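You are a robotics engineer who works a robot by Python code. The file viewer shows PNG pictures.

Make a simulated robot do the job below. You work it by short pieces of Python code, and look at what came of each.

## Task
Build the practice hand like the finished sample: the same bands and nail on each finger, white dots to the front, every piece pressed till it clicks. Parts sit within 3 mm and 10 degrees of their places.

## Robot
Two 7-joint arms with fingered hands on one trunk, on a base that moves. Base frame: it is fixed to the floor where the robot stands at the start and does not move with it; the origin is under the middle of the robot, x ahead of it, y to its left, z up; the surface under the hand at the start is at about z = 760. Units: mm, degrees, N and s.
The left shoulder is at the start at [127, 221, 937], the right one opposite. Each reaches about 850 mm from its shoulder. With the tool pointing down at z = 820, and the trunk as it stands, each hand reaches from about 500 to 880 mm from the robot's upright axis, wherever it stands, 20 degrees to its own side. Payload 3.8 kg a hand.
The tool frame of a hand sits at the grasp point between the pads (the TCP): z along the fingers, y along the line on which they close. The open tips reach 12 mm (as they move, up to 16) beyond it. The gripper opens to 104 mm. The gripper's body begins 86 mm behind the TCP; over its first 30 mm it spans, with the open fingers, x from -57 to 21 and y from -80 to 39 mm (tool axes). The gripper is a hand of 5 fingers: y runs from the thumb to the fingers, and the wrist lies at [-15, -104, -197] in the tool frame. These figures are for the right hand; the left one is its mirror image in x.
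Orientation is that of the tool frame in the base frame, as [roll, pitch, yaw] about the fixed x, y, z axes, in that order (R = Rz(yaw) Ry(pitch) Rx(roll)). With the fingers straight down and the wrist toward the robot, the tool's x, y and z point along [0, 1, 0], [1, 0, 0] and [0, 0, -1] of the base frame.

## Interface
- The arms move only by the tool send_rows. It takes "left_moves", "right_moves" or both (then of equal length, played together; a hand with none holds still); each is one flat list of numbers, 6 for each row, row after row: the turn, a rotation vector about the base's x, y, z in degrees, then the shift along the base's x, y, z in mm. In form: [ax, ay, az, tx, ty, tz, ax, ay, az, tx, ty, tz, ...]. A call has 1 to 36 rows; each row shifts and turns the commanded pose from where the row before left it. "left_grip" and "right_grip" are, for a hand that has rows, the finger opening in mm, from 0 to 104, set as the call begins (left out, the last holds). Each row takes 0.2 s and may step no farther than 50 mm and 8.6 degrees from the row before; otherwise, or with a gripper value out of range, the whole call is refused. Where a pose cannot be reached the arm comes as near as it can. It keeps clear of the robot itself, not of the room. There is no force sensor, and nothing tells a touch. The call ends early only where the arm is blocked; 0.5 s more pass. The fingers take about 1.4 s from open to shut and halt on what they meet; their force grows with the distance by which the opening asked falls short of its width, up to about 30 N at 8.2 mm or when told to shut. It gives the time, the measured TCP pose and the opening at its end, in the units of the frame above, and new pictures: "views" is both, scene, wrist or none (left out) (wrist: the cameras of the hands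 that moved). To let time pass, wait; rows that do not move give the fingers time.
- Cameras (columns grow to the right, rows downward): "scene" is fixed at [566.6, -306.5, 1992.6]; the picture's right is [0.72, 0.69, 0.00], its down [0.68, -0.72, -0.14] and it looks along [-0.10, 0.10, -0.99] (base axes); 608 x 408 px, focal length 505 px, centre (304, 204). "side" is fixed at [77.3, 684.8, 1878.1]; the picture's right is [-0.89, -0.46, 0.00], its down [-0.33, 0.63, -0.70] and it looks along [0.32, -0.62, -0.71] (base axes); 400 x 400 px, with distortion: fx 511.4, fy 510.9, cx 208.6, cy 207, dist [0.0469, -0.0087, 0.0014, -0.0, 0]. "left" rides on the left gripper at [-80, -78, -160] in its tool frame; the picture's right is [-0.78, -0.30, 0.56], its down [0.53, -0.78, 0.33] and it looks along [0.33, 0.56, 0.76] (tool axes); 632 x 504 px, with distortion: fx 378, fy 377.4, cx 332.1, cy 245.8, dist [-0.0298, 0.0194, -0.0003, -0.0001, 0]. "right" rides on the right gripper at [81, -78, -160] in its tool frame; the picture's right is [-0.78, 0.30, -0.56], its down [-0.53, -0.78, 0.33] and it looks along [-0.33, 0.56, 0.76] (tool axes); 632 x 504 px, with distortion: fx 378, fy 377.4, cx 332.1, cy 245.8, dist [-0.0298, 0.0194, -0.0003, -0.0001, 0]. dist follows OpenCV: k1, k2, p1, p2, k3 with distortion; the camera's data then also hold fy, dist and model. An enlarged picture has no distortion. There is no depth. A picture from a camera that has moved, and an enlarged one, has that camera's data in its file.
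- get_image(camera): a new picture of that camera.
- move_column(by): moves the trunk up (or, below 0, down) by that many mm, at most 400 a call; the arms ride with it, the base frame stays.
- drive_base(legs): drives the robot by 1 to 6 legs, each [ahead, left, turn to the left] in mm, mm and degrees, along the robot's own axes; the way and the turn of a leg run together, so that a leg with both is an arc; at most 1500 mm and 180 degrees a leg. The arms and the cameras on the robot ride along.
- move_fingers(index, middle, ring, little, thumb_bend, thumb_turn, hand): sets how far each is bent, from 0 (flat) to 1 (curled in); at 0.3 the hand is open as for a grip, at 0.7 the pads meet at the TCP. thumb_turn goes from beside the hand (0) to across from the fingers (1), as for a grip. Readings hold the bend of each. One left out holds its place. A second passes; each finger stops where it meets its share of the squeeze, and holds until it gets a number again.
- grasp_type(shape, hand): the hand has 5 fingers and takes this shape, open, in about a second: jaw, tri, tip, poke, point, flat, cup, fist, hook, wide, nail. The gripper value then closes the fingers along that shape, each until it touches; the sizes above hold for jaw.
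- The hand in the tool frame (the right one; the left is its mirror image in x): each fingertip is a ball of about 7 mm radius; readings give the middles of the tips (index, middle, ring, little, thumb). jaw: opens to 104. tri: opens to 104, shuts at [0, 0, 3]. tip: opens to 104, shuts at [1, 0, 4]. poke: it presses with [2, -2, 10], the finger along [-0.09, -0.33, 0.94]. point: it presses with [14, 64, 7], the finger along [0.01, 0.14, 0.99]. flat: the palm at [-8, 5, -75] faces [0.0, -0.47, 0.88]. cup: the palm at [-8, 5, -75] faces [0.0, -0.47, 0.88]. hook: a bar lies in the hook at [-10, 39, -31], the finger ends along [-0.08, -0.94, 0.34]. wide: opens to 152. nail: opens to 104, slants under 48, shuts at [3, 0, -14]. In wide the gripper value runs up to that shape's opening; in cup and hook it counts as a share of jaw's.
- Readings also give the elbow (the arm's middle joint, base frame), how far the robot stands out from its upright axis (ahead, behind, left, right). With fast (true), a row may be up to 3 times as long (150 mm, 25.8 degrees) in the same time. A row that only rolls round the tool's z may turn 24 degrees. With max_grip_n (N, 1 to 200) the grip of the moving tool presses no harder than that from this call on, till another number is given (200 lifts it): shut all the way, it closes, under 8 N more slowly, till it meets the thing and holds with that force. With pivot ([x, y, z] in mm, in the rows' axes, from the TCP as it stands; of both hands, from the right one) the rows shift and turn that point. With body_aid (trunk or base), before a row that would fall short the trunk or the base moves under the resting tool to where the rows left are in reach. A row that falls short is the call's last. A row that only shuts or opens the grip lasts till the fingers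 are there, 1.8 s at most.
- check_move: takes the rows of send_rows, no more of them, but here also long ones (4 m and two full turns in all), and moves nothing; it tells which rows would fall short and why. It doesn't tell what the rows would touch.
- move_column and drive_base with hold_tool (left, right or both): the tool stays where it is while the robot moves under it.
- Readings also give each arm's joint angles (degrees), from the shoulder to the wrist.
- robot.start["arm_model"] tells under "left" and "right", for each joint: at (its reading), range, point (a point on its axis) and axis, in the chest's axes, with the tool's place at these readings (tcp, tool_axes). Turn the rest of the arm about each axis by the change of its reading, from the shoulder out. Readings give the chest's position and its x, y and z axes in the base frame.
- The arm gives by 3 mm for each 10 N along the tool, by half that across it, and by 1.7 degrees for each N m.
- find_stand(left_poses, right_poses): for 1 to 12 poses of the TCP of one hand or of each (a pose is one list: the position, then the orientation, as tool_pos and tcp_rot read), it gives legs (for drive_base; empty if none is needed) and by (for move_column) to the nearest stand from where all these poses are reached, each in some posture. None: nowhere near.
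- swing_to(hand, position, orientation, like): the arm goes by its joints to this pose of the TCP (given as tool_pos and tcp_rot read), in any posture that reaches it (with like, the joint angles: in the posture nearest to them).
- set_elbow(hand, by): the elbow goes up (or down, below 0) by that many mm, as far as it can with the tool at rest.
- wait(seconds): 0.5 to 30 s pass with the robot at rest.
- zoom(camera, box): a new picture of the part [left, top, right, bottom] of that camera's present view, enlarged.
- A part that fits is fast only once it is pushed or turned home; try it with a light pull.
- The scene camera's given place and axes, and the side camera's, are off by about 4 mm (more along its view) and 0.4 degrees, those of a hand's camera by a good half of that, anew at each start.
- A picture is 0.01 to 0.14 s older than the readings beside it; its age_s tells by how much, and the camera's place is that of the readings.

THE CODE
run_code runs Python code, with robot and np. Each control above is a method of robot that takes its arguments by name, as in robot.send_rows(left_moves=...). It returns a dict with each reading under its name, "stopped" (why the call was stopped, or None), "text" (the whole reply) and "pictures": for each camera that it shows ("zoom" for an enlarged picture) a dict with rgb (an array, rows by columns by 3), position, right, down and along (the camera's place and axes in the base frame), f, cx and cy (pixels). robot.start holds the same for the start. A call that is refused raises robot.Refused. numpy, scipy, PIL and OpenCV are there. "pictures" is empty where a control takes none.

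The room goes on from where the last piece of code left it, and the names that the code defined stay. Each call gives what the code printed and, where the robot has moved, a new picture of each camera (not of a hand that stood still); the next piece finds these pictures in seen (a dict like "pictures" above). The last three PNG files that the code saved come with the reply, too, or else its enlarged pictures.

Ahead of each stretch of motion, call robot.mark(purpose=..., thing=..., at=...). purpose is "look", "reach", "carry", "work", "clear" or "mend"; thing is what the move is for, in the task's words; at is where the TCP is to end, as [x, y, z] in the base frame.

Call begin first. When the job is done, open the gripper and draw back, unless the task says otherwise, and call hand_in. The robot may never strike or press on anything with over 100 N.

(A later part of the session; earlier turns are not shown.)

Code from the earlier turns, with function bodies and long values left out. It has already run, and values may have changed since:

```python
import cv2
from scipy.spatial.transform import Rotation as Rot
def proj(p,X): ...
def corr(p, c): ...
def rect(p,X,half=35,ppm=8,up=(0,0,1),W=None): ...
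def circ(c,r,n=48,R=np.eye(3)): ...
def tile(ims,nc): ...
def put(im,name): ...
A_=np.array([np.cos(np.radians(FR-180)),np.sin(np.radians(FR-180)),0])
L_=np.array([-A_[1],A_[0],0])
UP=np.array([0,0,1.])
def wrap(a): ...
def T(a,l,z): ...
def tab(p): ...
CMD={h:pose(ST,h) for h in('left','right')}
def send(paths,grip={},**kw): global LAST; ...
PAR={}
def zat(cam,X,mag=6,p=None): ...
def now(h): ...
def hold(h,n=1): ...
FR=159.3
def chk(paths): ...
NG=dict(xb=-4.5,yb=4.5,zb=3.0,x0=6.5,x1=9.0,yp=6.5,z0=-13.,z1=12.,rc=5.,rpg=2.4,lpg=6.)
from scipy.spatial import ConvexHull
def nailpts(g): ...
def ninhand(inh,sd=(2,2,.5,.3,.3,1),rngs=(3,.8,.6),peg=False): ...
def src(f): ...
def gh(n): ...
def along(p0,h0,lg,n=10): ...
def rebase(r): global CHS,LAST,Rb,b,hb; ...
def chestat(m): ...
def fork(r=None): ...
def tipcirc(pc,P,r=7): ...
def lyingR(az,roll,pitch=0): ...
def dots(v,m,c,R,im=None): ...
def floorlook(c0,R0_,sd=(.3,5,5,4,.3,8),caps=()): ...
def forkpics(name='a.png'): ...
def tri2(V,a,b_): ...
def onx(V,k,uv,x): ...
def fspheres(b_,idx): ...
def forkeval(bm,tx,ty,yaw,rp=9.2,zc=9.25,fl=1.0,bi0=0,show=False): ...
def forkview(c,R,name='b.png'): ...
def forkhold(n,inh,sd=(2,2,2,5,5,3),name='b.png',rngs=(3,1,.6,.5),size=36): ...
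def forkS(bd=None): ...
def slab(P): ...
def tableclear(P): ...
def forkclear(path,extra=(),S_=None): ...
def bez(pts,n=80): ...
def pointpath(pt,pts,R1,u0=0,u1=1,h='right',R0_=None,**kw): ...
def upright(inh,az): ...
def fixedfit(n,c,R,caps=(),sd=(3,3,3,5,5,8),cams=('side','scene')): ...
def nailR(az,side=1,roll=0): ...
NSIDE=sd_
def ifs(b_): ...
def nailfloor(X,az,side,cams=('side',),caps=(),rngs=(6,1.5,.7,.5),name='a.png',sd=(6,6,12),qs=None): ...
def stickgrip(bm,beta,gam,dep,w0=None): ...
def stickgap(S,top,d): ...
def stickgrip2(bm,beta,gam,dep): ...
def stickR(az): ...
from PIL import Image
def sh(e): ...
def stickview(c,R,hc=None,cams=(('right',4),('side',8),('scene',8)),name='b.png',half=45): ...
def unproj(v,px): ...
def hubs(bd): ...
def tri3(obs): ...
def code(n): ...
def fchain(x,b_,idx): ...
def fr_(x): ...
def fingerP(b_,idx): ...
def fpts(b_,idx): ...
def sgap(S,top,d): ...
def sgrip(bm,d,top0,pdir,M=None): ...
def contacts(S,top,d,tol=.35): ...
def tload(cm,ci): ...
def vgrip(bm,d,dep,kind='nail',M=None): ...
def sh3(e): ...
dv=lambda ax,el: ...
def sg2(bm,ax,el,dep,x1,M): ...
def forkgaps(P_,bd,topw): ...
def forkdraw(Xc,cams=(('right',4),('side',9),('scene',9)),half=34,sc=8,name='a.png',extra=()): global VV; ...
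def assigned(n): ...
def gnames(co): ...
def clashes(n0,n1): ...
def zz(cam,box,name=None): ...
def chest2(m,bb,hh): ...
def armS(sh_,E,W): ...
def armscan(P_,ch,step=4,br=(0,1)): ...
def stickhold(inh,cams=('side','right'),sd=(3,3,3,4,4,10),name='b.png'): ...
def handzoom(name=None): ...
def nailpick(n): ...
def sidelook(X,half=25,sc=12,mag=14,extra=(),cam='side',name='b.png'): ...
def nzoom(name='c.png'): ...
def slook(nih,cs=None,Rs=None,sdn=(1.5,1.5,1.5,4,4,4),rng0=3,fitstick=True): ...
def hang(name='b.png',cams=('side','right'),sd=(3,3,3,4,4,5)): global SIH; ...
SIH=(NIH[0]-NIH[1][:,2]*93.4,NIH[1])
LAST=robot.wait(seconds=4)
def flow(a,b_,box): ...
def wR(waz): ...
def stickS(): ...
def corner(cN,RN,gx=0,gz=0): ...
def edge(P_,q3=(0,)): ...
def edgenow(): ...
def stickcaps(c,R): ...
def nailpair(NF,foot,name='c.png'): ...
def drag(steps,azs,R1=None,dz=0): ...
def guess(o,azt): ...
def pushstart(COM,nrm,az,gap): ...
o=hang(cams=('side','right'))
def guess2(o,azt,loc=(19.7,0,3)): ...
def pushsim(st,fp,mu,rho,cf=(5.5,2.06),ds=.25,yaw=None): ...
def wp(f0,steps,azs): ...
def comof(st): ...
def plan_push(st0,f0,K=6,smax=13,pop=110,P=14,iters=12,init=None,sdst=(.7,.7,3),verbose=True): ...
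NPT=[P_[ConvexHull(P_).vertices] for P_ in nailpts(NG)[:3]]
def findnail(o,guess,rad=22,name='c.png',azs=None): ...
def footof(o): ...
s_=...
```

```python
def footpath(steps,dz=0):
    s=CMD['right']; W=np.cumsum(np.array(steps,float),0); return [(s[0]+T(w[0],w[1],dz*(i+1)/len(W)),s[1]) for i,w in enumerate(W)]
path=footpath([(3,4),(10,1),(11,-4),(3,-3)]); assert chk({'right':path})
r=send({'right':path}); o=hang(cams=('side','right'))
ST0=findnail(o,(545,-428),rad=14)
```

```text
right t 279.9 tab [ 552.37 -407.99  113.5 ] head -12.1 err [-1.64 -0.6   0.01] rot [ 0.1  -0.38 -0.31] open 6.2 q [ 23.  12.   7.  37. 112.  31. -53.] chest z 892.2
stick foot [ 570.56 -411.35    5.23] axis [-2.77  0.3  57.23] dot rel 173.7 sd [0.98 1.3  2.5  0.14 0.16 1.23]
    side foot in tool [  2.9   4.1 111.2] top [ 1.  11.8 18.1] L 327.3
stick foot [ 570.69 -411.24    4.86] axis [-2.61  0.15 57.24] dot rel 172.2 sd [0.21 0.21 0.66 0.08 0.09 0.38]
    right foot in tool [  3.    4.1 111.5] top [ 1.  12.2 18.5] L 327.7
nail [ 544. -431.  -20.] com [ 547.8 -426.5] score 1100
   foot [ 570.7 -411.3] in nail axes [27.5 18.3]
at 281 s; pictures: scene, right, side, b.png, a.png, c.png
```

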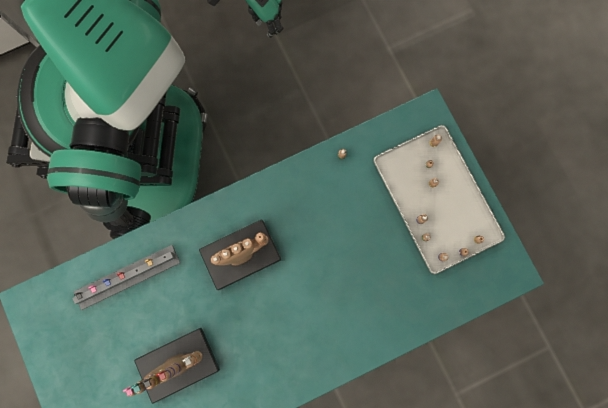

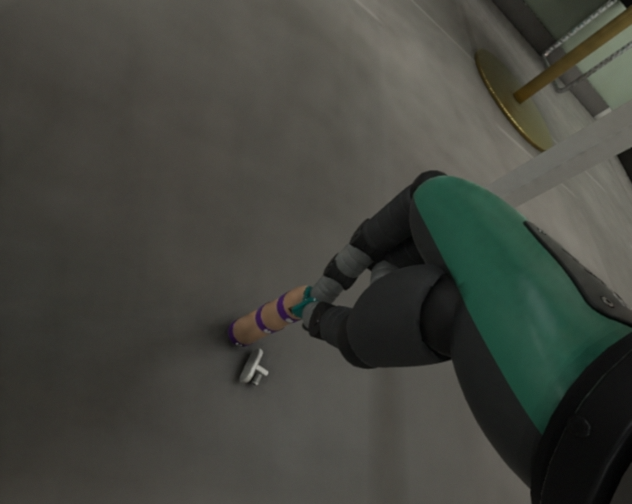

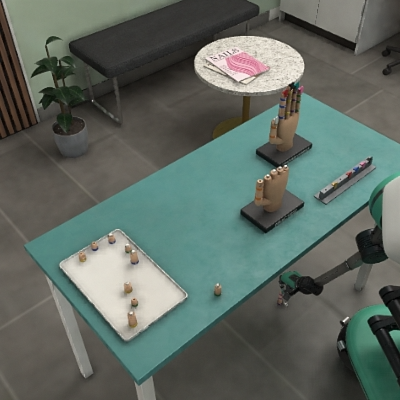

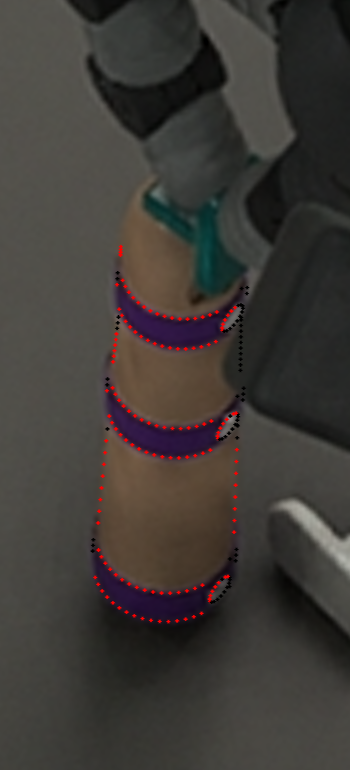

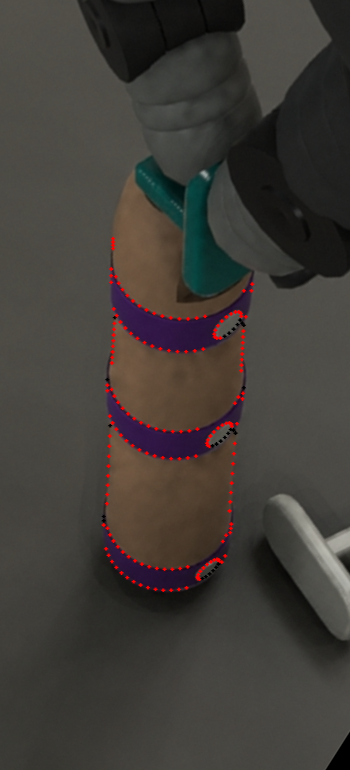

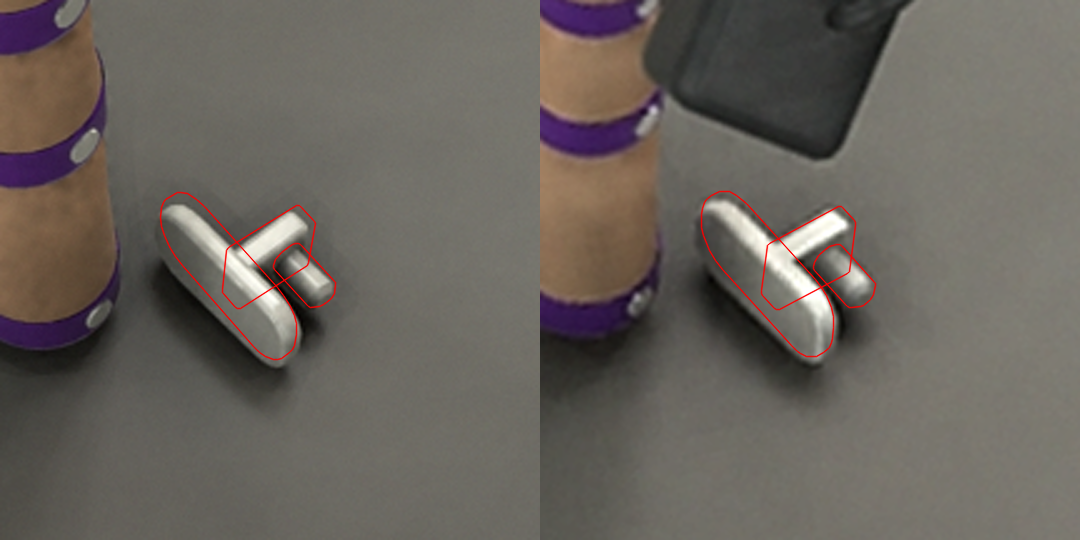

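```python
def locate(o,guess,rad=22,azs=None):
    st=findnail(o,guess,rad,name='d.png',azs=azs); X=T(st[0]-.6,st[1]+.9,5.75)
    c,R,az=nailfloor(X,st[2]+FR-180,NSIDE,cams=('right',),caps=stickcaps(*o['right']),rngs=(2.5,1.2,.7,.5),name='e.png',sd=(2,2,5))
    put(tile([cv2.resize(np.array(Image.open('d.png')),None,fx=.7,fy=.7),cv2.resize(np.array(Image.open('e.png')),None,fx=.65,fy=.65)],2),'c.png')
    st=np.r_[tab(c)[:2],wrap(az+180-FR)]; f=tab(o['right'][0])[:2]; print('state',st.round(1),'foot',f.round(1),'in nail axes',(R.T@(T(*f,5.75)-c)).round(1)[[0,2]]); return st,f
ST0,F0=locate(o,(544,-430),6)
D1,E1=plan_push(ST0,F0,K=6,init=[(-3,-9),(-7,-7),(-10,-3),(-11,0),(-11,-1),(-11,-2)],sdst=(.5,.5,2))
```

```text
nail [ 544. -431.  -20.] com [ 547.8 -426.5] score 1134
   foot [ 570.7 -411.3] in nail axes [27.5 18.3]
nail [ 543.9  -430.      5.75] long axis az (table) -15.8 plate toward [0.27 0.96 0.1 ]
state [ 543.9 -430.   -15.8] foot [ 570.7 -411.2] in nail axes [25.2 20.7]
steps [[-2.4, -7.5], [-7.7, -7.0], [-5.2, -2.5], [-10.0, -2.1], [-10.0, 0.2], [-7.1, -1.3]]
ends com [ 516.5 -428.8] sd [3.2 6.3] az [-133.0, -95.0, -75.0, -127.0, -84.0, -52.0, -99.0, -149.0, -64.0, -103.0, -69.0, -68.0, -96.0, -60.0] score 136.8
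at 281 s; pictures: d.png, e.png, c.png
```

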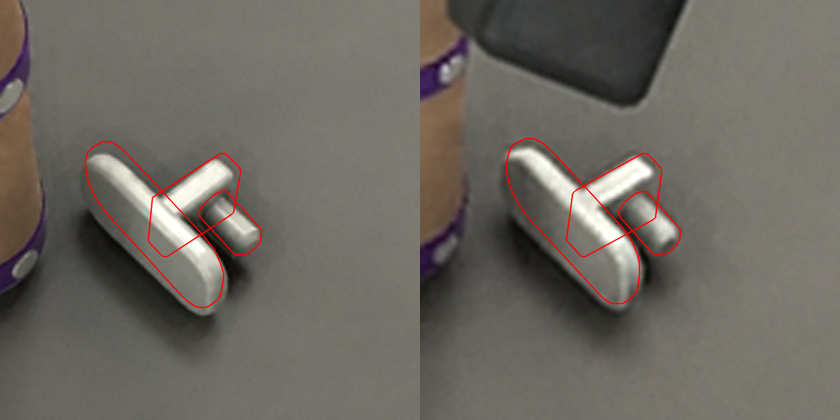

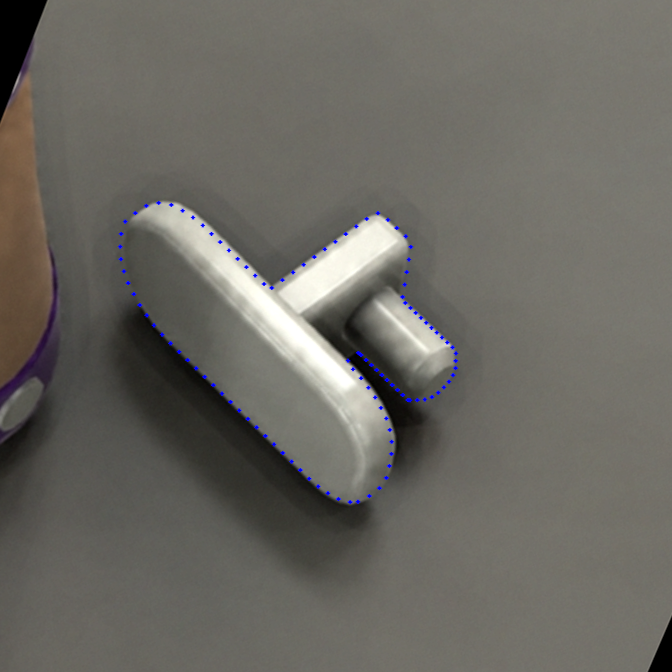

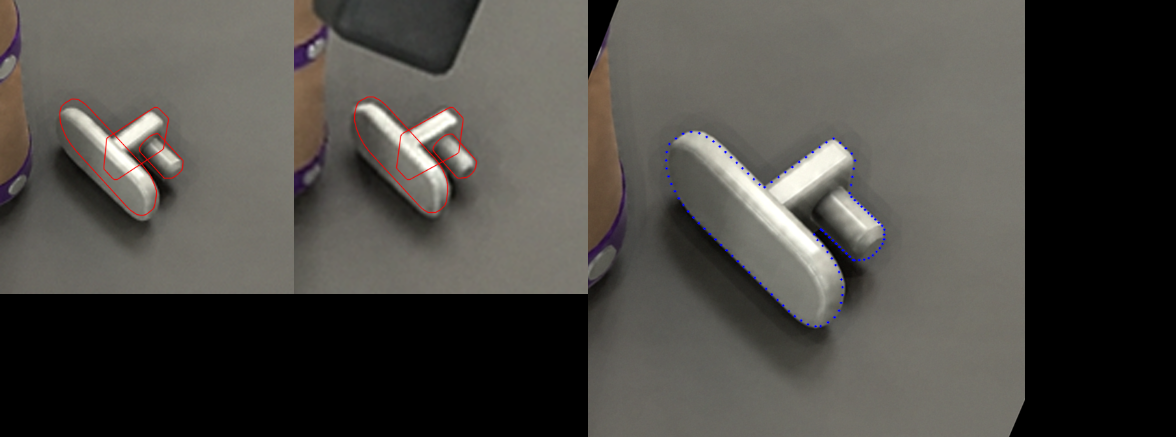

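```python
def stroke(D,st0,f0,dz=0):
    global o,r
    path=footpath(D,dz); assert chk({'right':path}); r=send({'right':path})
    import io,contextlib
    with contextlib.redirect_stdout(io.StringIO()): o=hang(name='d.png',cams=('side','right'))
    print('foot z',o['right'][0][2].round(1),'top in tool',(SIH[0]+SIH[1][:,2]*93.4).round(1))
    fp=np.r_[[f0],f0+np.cumsum(D,0)]; fp[1:]+=tab(o['right'][0])[:2]-fp[-1]; pr_=pushsim([st0],fp[None],.11,7.5)[0]; print('predicted',pr_.round(1))
    return locate(o,pr_[:2],20)
ST0,F0=stroke(D1[:5],ST0,F0,dz=-.7)
```

```text
right t 282.7 tab [ 518.75 -427.64  112.7 ] head -12.1 err [ 0.05 -1.37 -0.09] rot [ 0.   -0.36 -0.31] open 4.3 q [ 16.  10.   8.  44. 112.  32. -51.] chest z 892.2
foot z 3.5 top in tool [ 0.8 12.8 18.9]
predicted [ 517.3 -427.7  -88.3]
nail [ 517.8 -432.2  -76. ] com [ 523.6 -432.8] score 1066
   foot [ 537.2 -429.5] in nail axes [19.4  2.1]
nail [ 516.74 -431.61    5.75] long axis az (table) -77.6 plate toward [0.97 0.21 0.1 ]
state [ 516.7 -431.6  -77.6] foot [ 537.1 -429.5] in nail axes [20.2  2.3]
at 283 s; pictures: scene, right, side, d.png, e.png, c.png
```

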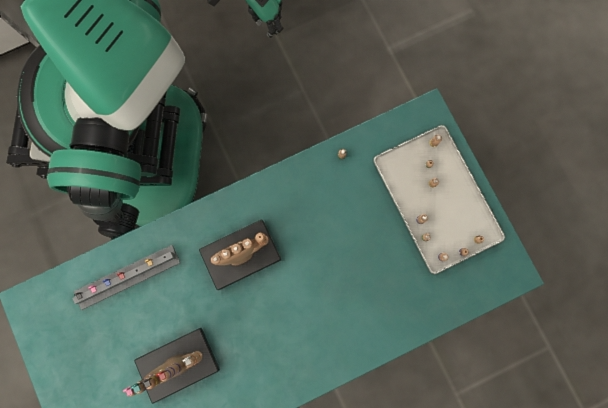

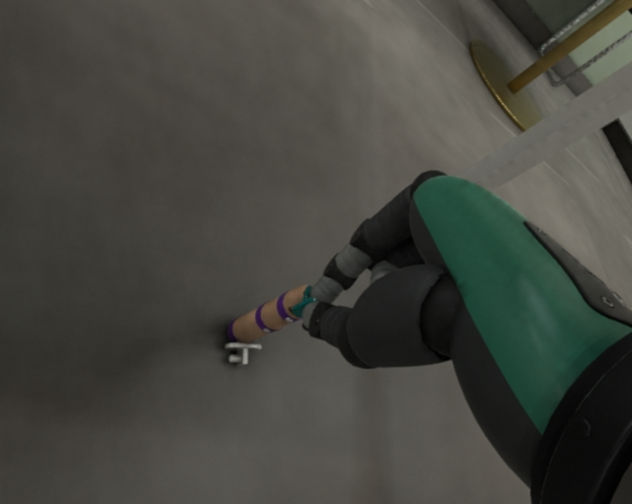

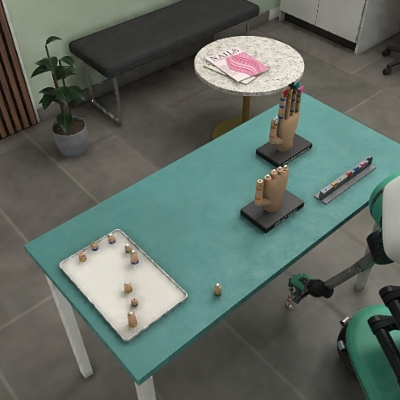

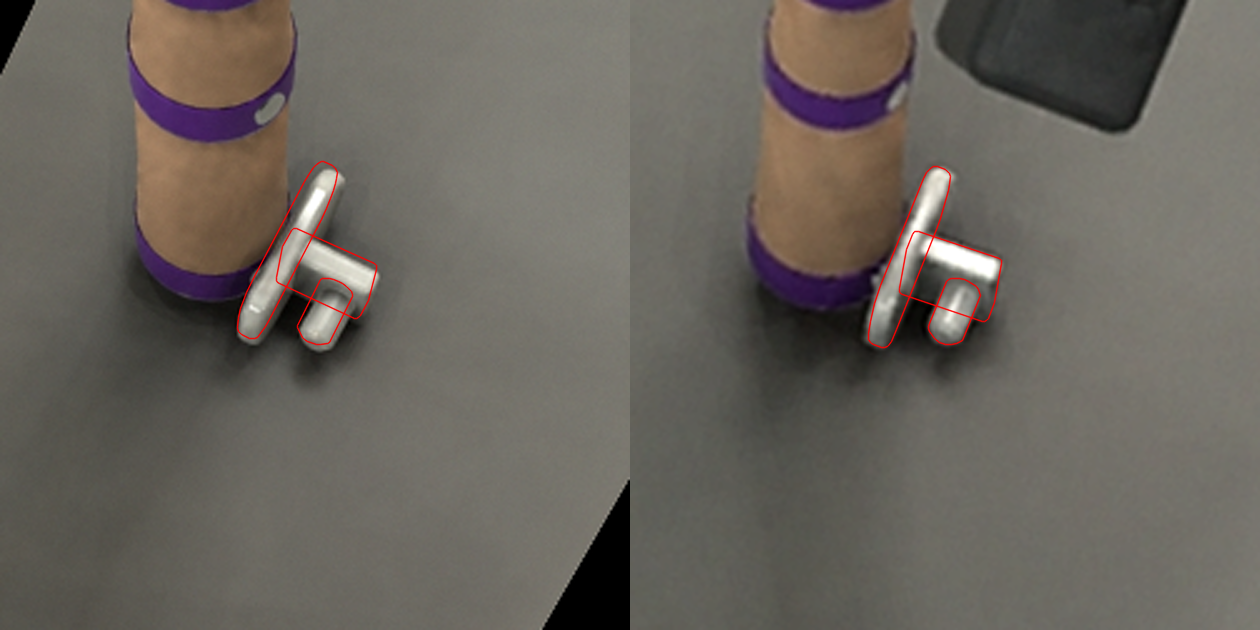

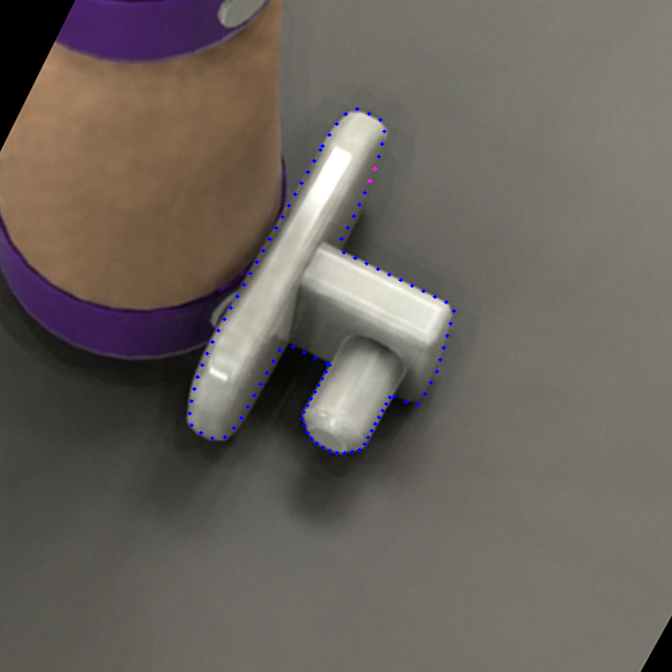

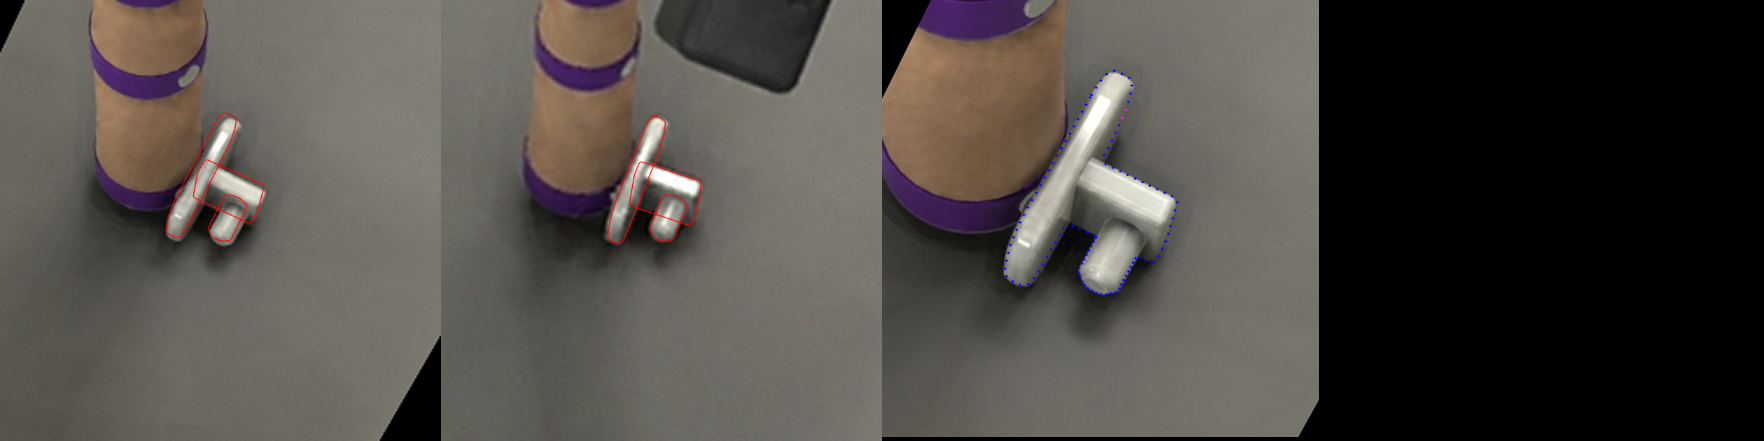

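```python
nzoom('a.png'); print(LAST['right_opening'],LAST['right_bend'],np.array(LAST['right_fingertips'])[[0,4]].tolist())
p,Rt=now('right'); X=p+Rt@[0,3,6]; v=sidelook(X,half=22,sc=14,mag=22,name='b.png')
NIH2,im=ninhand((SIH[0]+SIH[1][:,2]*93.4,SIH[1]),sd=(1,1,1,1,1,3)); put(np.clip(im*1.8,0,255).astype(np.uint8),'c.png')
```

```text
[273.6, 282.7]
4.3 [0.69, 0.99, 1.0, 1.0, 0.7, 1.0] [[1.1, 10.1, 2.7], [0.2, -3.1, 3.5]]
nail in hand: origin [ 0.71 12.29 18.82] axis [-0.04  0.09 -1.  ] plate pt [-0.18  5.32  6.48] change [ 0.48  0.02  0.05 -0.49 -0.4  -1.46] tips [[1.1, 10.1, 2.7], [0.2, -3.1, 3.5]]
at 283 s; pictures: a.png, b.png, c.png
```

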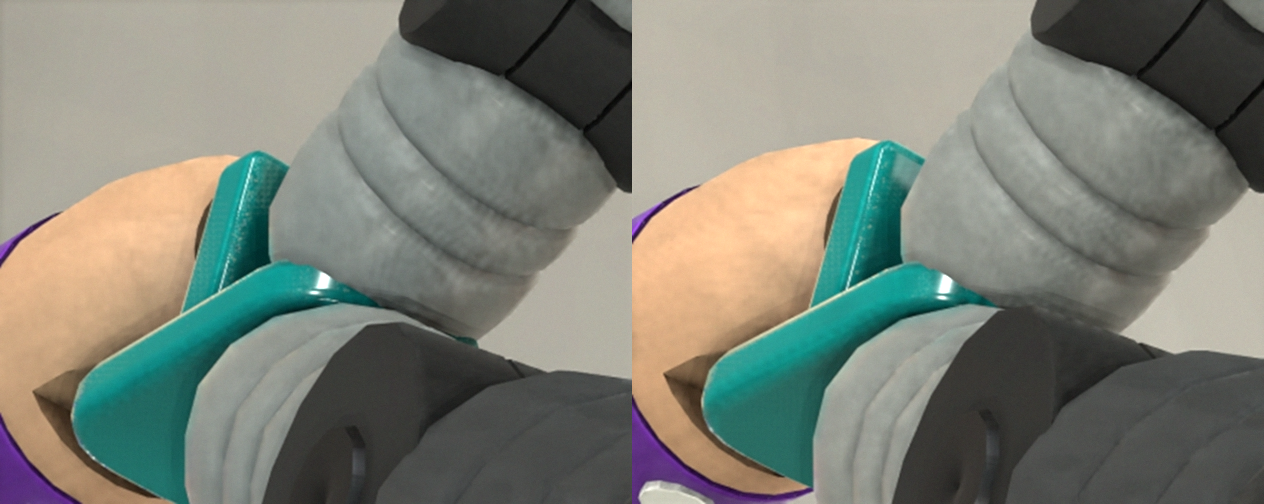

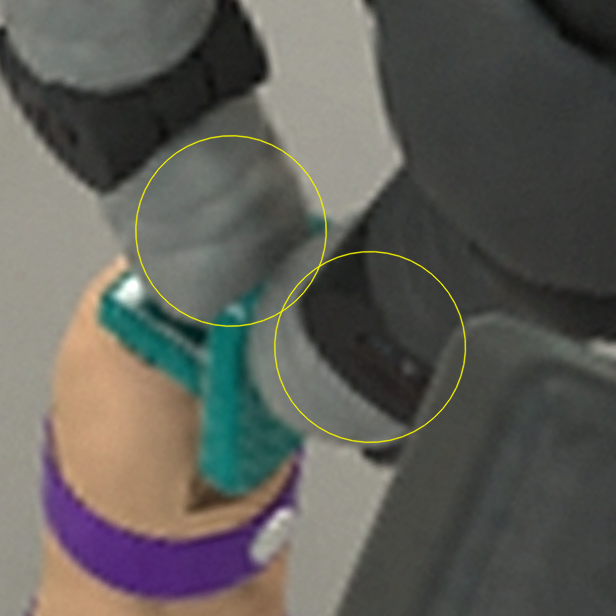

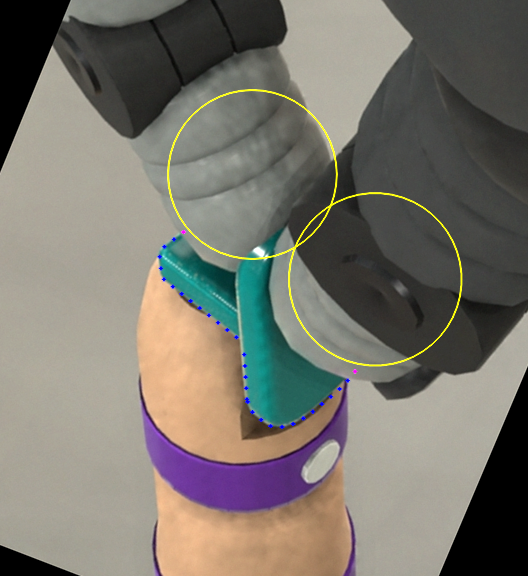

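```python
s=CMD['right']; axs=o['right'][1]@UP; print(tab(axs*57.3)); FOOT=SIH[0].copy(); Rc=Rot.from_rotvec(np.cross(axs,UP)).as_matrix(); f0=s[0]+s[1]@FOOT; R2=Rc@s[1]
e=(f0-UP*3.6-R2@FOOT,R2); path=[(e[0]+UP*2,R2),e]; assert chk({'right':path+[(e[0]-UP*3.5,R2)]})
robot.mark(purpose='mend',thing='purple finger (take a deeper pinch on its nail)',at=[float(x) for x in e[0]-UP*3])
r=send({'right':path})
r=send({'right':[e,(e[0]-UP*1,R2),(e[0]-UP*2.2,R2),(e[0]-UP*3.2,R2)]},{'right':9})
o=hang(name='d.png',cams=('side','right')); nzoom('c.png'); print(LAST['right_opening'],LAST['right_bend'],np.array(LAST['right_fingertips'])[[0,4]].tolist())
```

```text
[-3.02 -0.15 57.22]
right t 283.5 tab [ 524.11 -427.11  111.  ] head -12.0 err [-0.44 -1.14  0.96] rot [ 0.05  0.01 -0.29] open 4.3 q [ 17.  10.  10.  44. 119.  30. -61.] chest z 892.2
right t 285.2 tab [ 526.23 -427.06  109.8 ] head -12.0 err [ 1.67 -1.09  2.96] rot [ 0.18 -0.33 -0.28] open 9.3 q [ 18.  10.  10.  43. 118.  29. -59.] chest z 891.9
stick foot [ 538.1  -432.85    0.34] axis [-0.19  0.2  57.3 ] dot rel 170.0 sd [1.1  1.29 2.45 0.15 0.21 1.35]
    side foot in tool [  0.7   4.7 111.4] top [-1.8 11.8 18.3] L 327.6
stick foot [ 538.51 -432.73    0.41] axis [-0.2   0.16 57.3 ] dot rel 172.4 sd [0.23 0.22 0.68 0.08 0.1  0.39]
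    right foot in tool [  0.9   5.1 111.3] top [-1.6 12.2 18.2] L 327.7
[282.7, 285.2]
9.3 [0.67, 0.95, 0.97, 0.98, 0.67, 1.0] [[0.6, 11.2, 4.6], [0.3, -12.3, 3.0]]
at 285 s; pictures: scene, right, side, d.png, a.png, c.png
```

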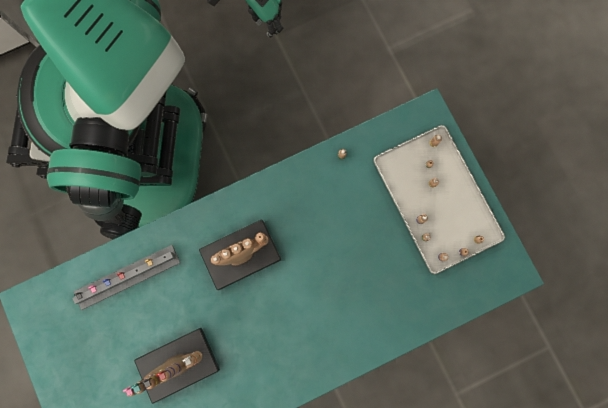

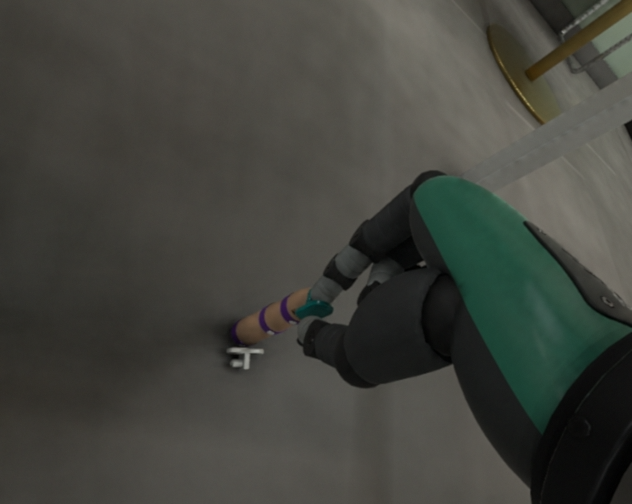

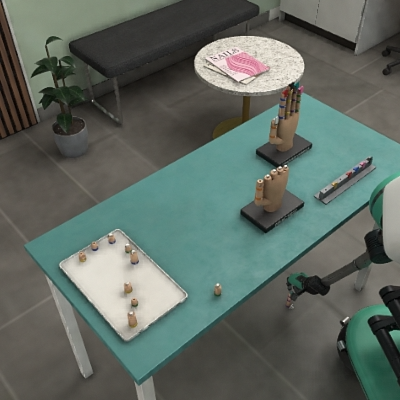

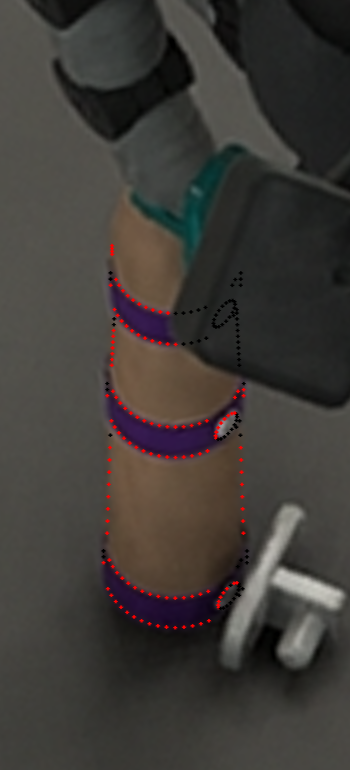

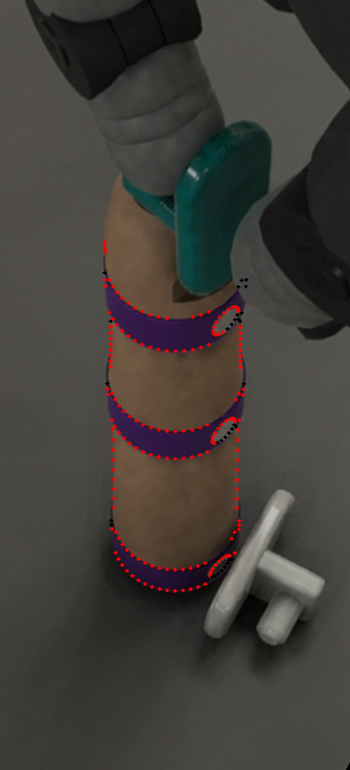

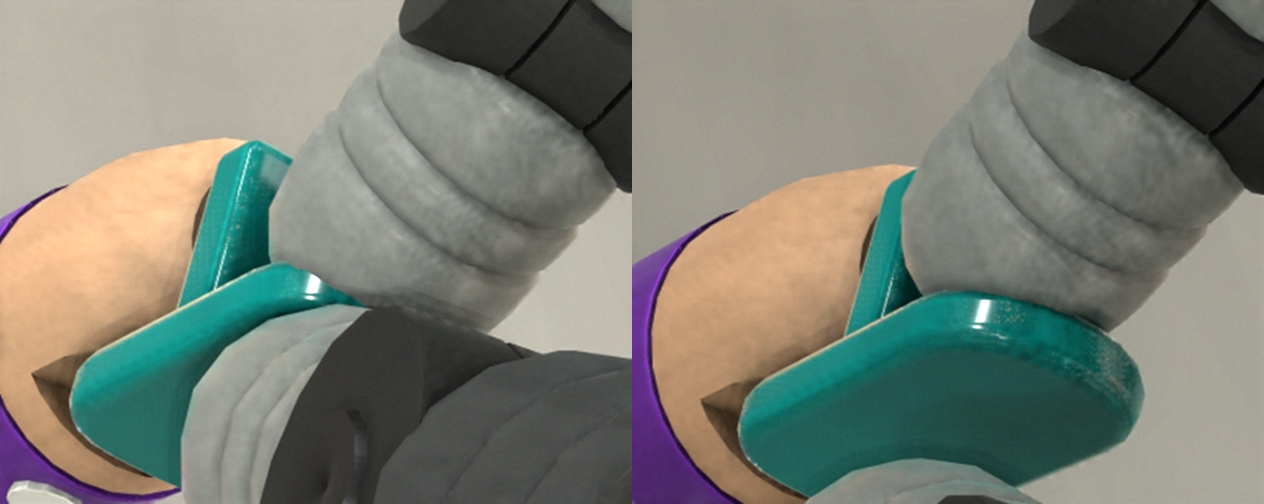

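```python
r=send({'right':hold('right')},{'right':0},max_grip_n=5)
s=CMD['right']; r=send({'right':[s,(s[0]+UP*2.5,s[1]),(s[0]+UP*5,s[1]),(s[0]+UP*6.6,s[1])]})
o=hang(name='d.png',cams=('side','right')); print(LAST['right_opening'],LAST['right_bend'],np.array(LAST['right_fingertips'])[[0,4]].tolist())
ST0,F0=locate(o,ST0[:2],8); nzoom('a.png')
```

```text
right t 286.5 tab [ 526.11 -427.32  109.5 ] head -12.1 err [ 1.56 -1.35  2.66] rot [ 0.09 -0.31 -0.38] open 3.6 q [ 18.  10.  10.  43. 118.  29. -59.] chest z 891.8
right t 288.0 tab [ 523.  -427.   113.8] head -12.0 err [-1.56 -1.03  0.36] rot [ 0.07  0.11 -0.29] open 3.6 q [ 16.  10.  10.  46. 120.  30. -63.] chest z 890.4
stick foot [ 533.06 -433.14    3.07] axis [ 0.93  0.54 57.29] dot rel 172.5 sd [1.11 1.28 2.45 0.15 0.21 1.36]
    side foot in tool [  0.5   3.2 112.3] top [-1.2 11.3 19.2] L 328.0
stick foot [ 532.11 -432.66    4.  ] axis [ 1.16  0.55 57.29] dot rel 175.0 sd [0.21 0.21 0.66 0.08 0.09 0.4 ]
    right foot in tool [  0.7   2.2 111.2] top [-0.9 10.7 18.2] L 326.7
3.6 [0.69, 0.99, 1.0, 1.0, 0.7, 1.0] [[2.2, 8.2, 3.1], [-0.2, -6.4, 2.6]]
nail [ 510.7 -434.6  -72. ] com [ 516.6 -434.9] score 1483
   foot [ 532.4 -432.8] in nail axes [21.  5.]
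nail [ 510.52 -434.54    5.75] long axis az (table) -73.6 plate toward [0.95 0.28 0.1 ]
state [ 510.5 -434.5  -73.6] foot [ 532.1 -432.7] in nail axes [21.1  4.3]
[285.2, 288.0]
at 288 s; pictures: scene, right, side, e.png, c.png, a.png
```

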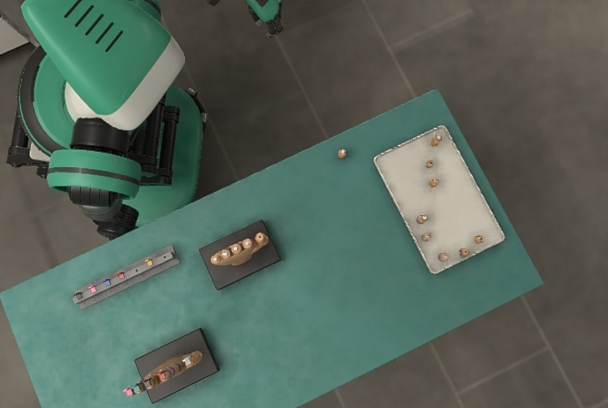

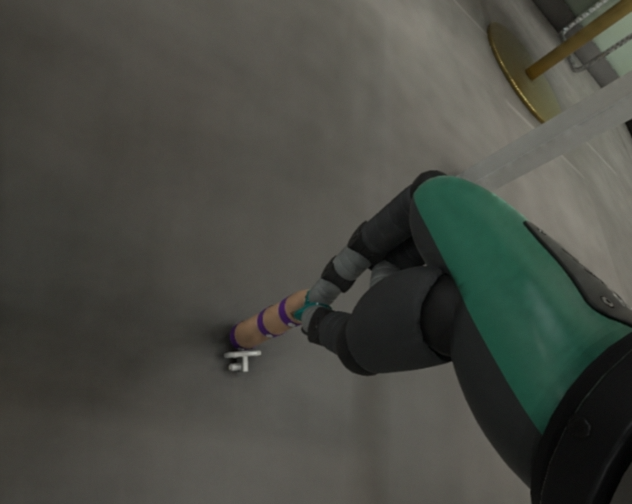

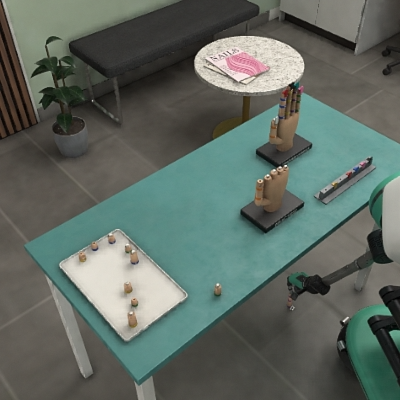

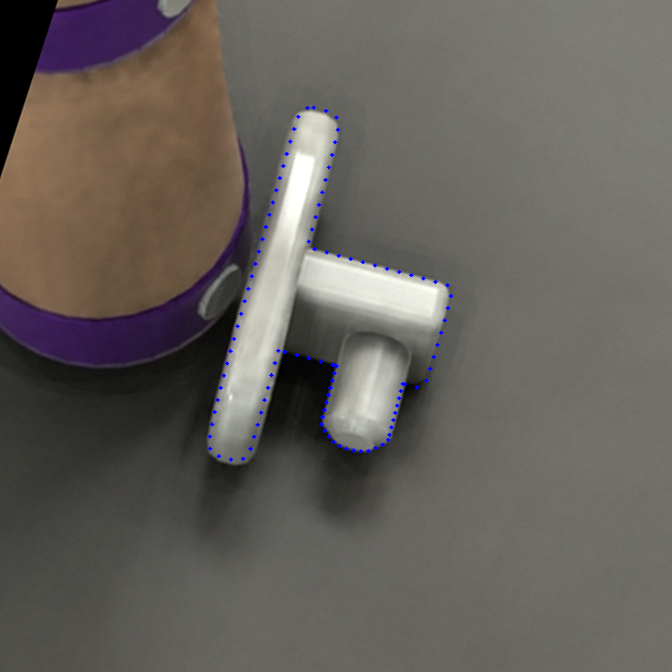

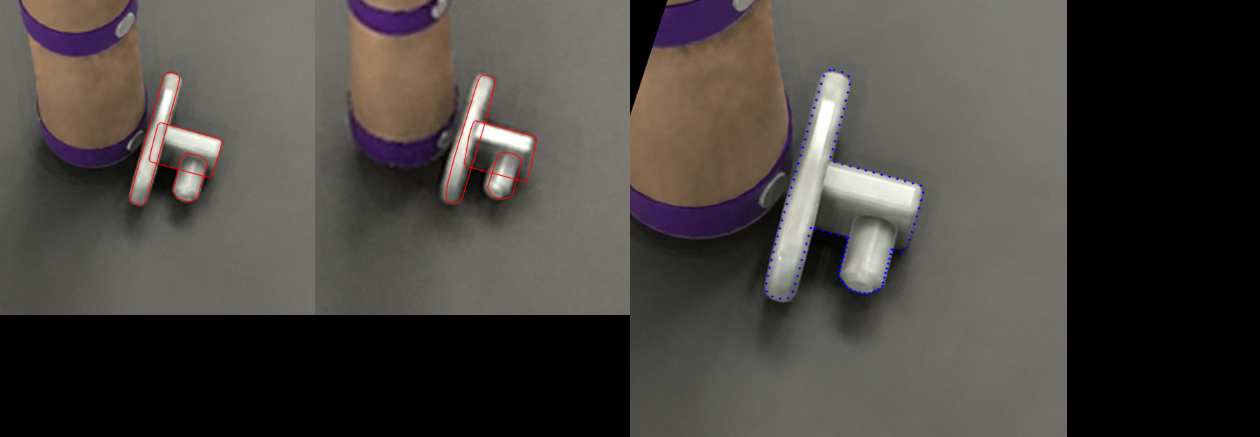

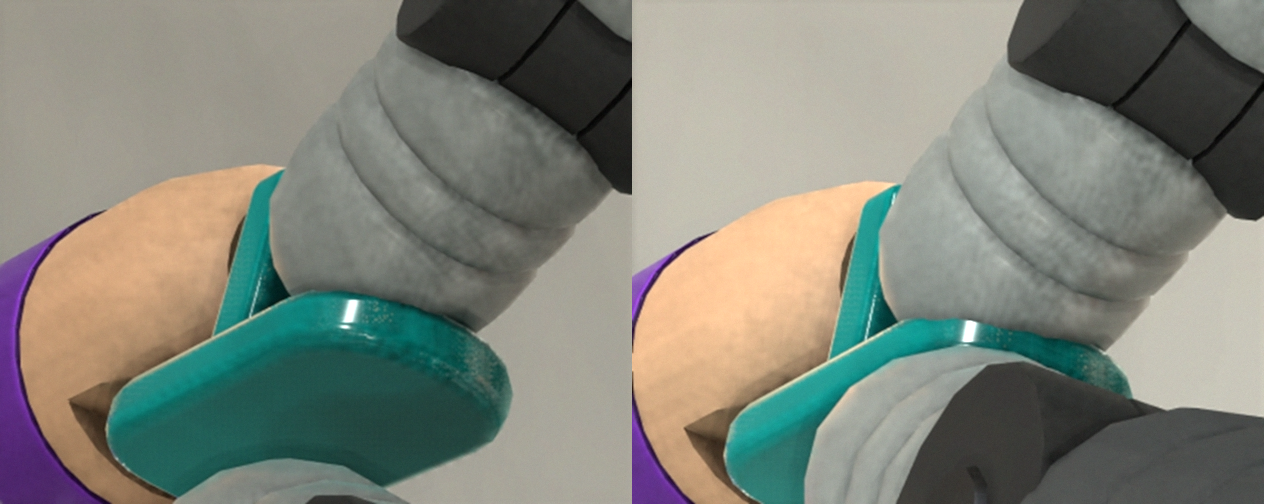

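```python
D1,E1=plan_push(ST0,F0,K=4,smax=11,init=[(-7,-1),(-10,-2),(-10,-2),(-9,-1)],sdst=(.4,.4,2))
ST0,F0=stroke(D1,ST0,F0,dz=-.3)
```

```text
steps [[-10.2, -3.1], [-10.5, -0.9], [-10.5, -0.7], [-10.6, -0.0]]
ends com [ 476.8 -438.2] sd [1.4 2.8] az [-88.0, -91.0, -83.0, -67.0, -79.0, -78.0, -107.0, -103.0, -110.0, -95.0, -78.0, -78.0, -70.0, -95.0] score 85.2
right t 289.1 tab [ 482.21 -431.94  113.1 ] head -12.0 err [-0.58 -1.24 -0.04] rot [ 0.07  0.11 -0.29] open 1.6 q [ 10.   8.   7.  52. 119.  33. -59.] chest z 890.4
foot z 2.9 top in tool [-1.2  9.7 18.4]
predicted [ 464.  -437.9  -80.1]
nail [ 464.5 -437.9  -80. ] com [ 470.3 -439. ] score 932
   foot [ 484.6 -437.2] in nail axes [19.8  2.8]
nail [ 463.46 -437.66    5.75] long axis az (table) -79.2 plate toward [0.98 0.19 0.1 ]
state [ 463.5 -437.7  -79.2] foot [ 483.8 -436.9] in nail axes [20.   3.1]
at 289 s; pictures: scene, right, side, d.png, e.png, c.png
```

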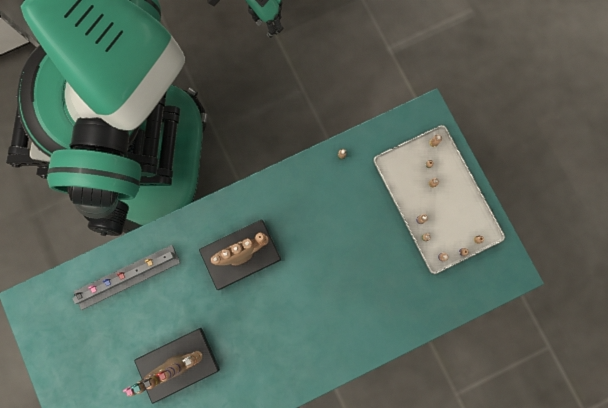

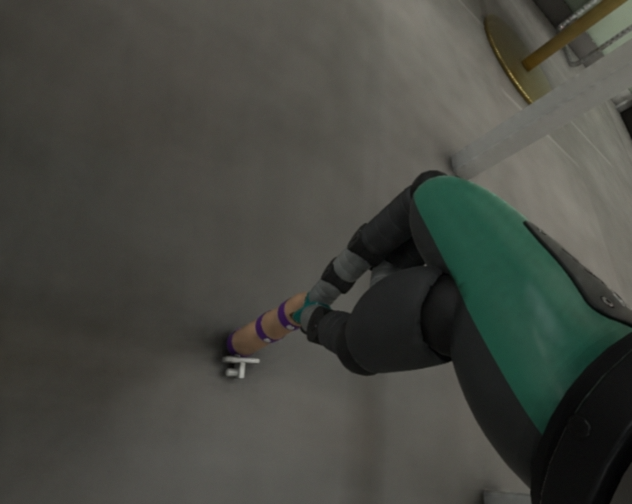

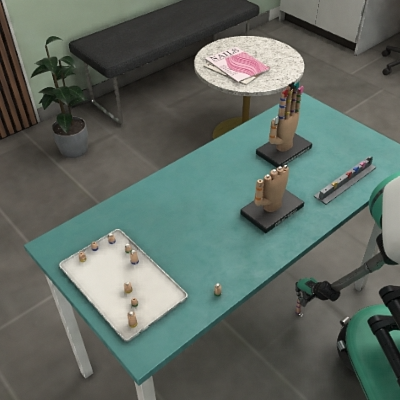

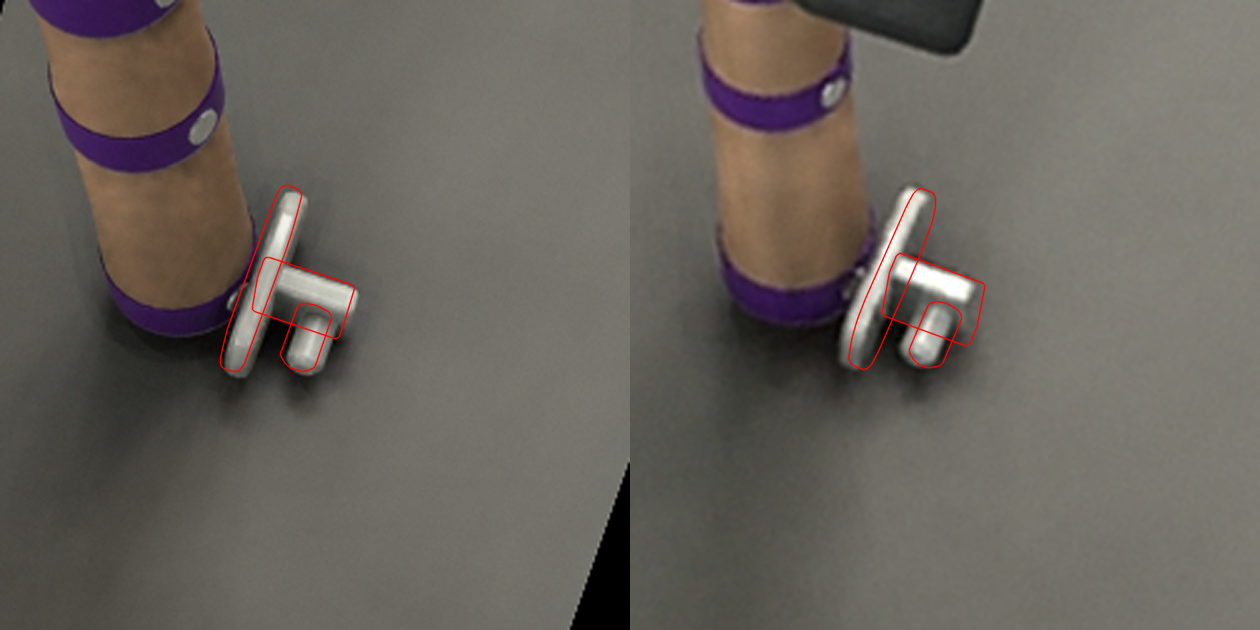

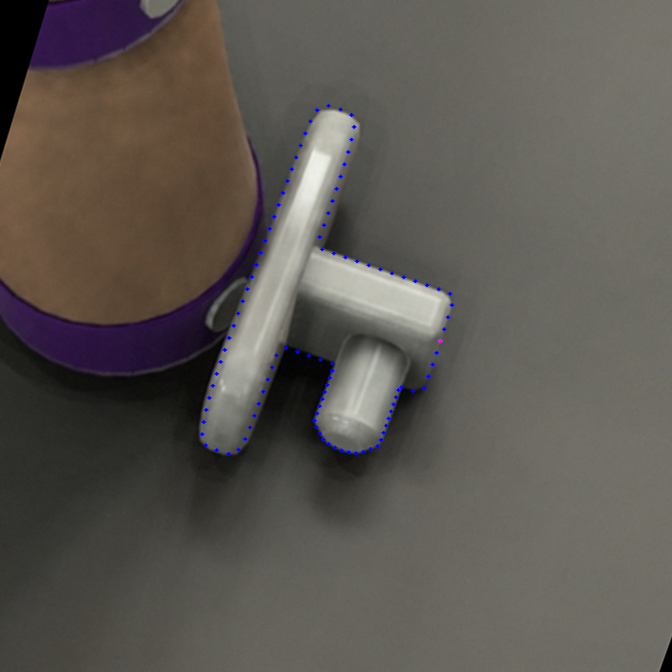

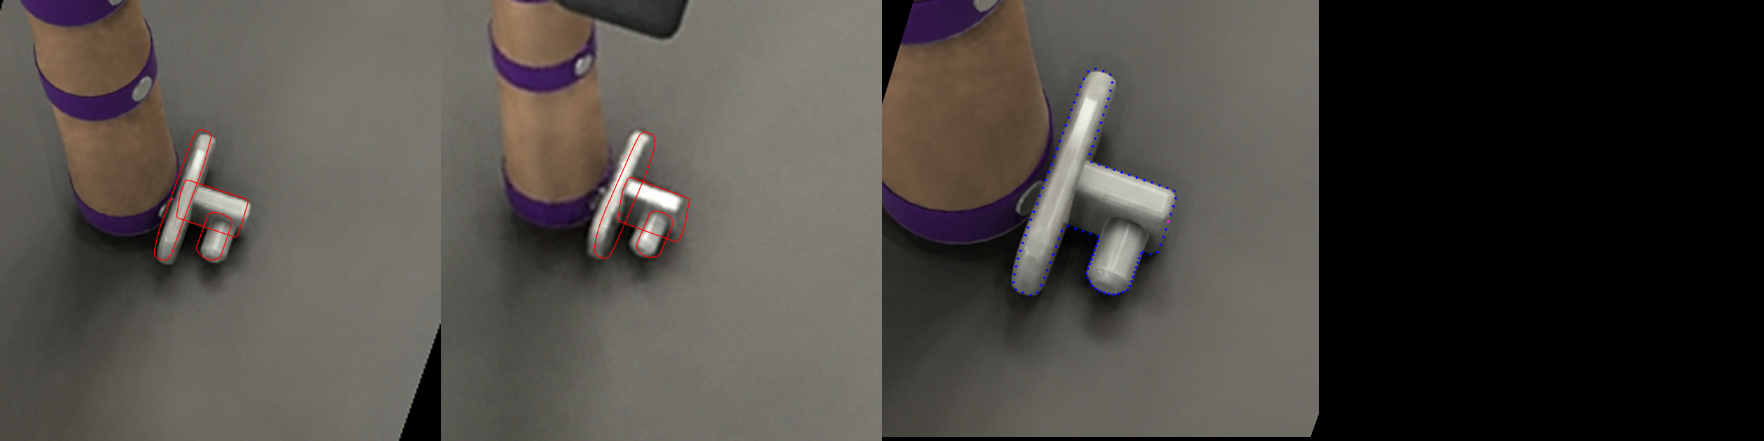

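```python
nzoom('b.png'); print(tab(o['right'][1]@UP*57.3),LAST['right_bend'],np.array(LAST['right_fingertips'])[[0,4]].tolist())
GOAL=np.array([380.,-445.])
D1,E1=plan_push(ST0,F0,K=5,smax=11,init=[(-7,-1),(-10,-2),(-10,-1),(-10,-1),(-9,-1)],sdst=(.4,.4,2))
```

```text
[288.0, 289.1]
[ 4.13 -0.14 57.15] [0.68, 0.99, 1.0, 1.0, 0.7, 1.0] [[1.1, 8.6, 4.6], [1.1, -4.8, 3.2]]
steps [[-10.2, -1.9], [-10.2, -1.0], [-10.3, -0.3], [-10.2, -0.9], [-9.5, -1.3]]
ends com [ 421.3 -443.2] sd [3.5 5. ] az [-95.0, -108.0, -62.0, -84.0, -76.0, -68.0, -100.0, -151.0, -91.0, -85.0, -99.0, -84.0, -55.0, -67.0] score 57.9
at 289 s; pictures: b.png
```

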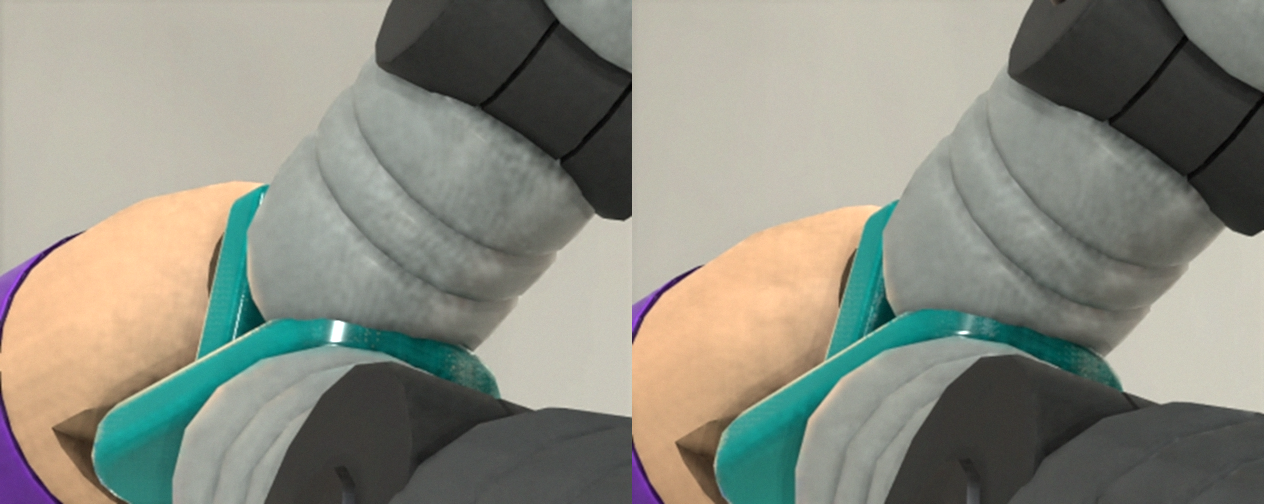

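```python
ST0,F0=stroke(D1,ST0,F0,dz=0.3); print(tab(o['right'][1]@UP*57.3),LAST['right_opening'])
```

```text
right t 290.7 tab [ 431.07 -436.93  114.2 ] head -11.8 err [-1.24 -0.83  0.76] rot [ 0.17  0.09 -0.09] open 1.6 q [  5.  10.  -5.  57. 122.  41. -51.] chest z 890.2
foot z 5.9 top in tool [-1.3  9.4 18.3]
predicted [ 411.9 -443.9  -73.6]
nail [ 411.9 -439.9  -80. ] com [ 417.6 -441. ] score 1178
   foot [ 431.8 -440.8] in nail axes [19.4  4.3]
nail [ 410.82 -439.4     5.75] long axis az (table) -79.7 plate toward [0.98 0.18 0.1 ]
state [ 410.8 -439.4  -79.7] foot [ 431.5 -440.7] in nail axes [20.  5.]
[ 4.92  0.05 57.09] 1.6
at 291 s; pictures: scene, right, side, d.png, e.png, c.png
```

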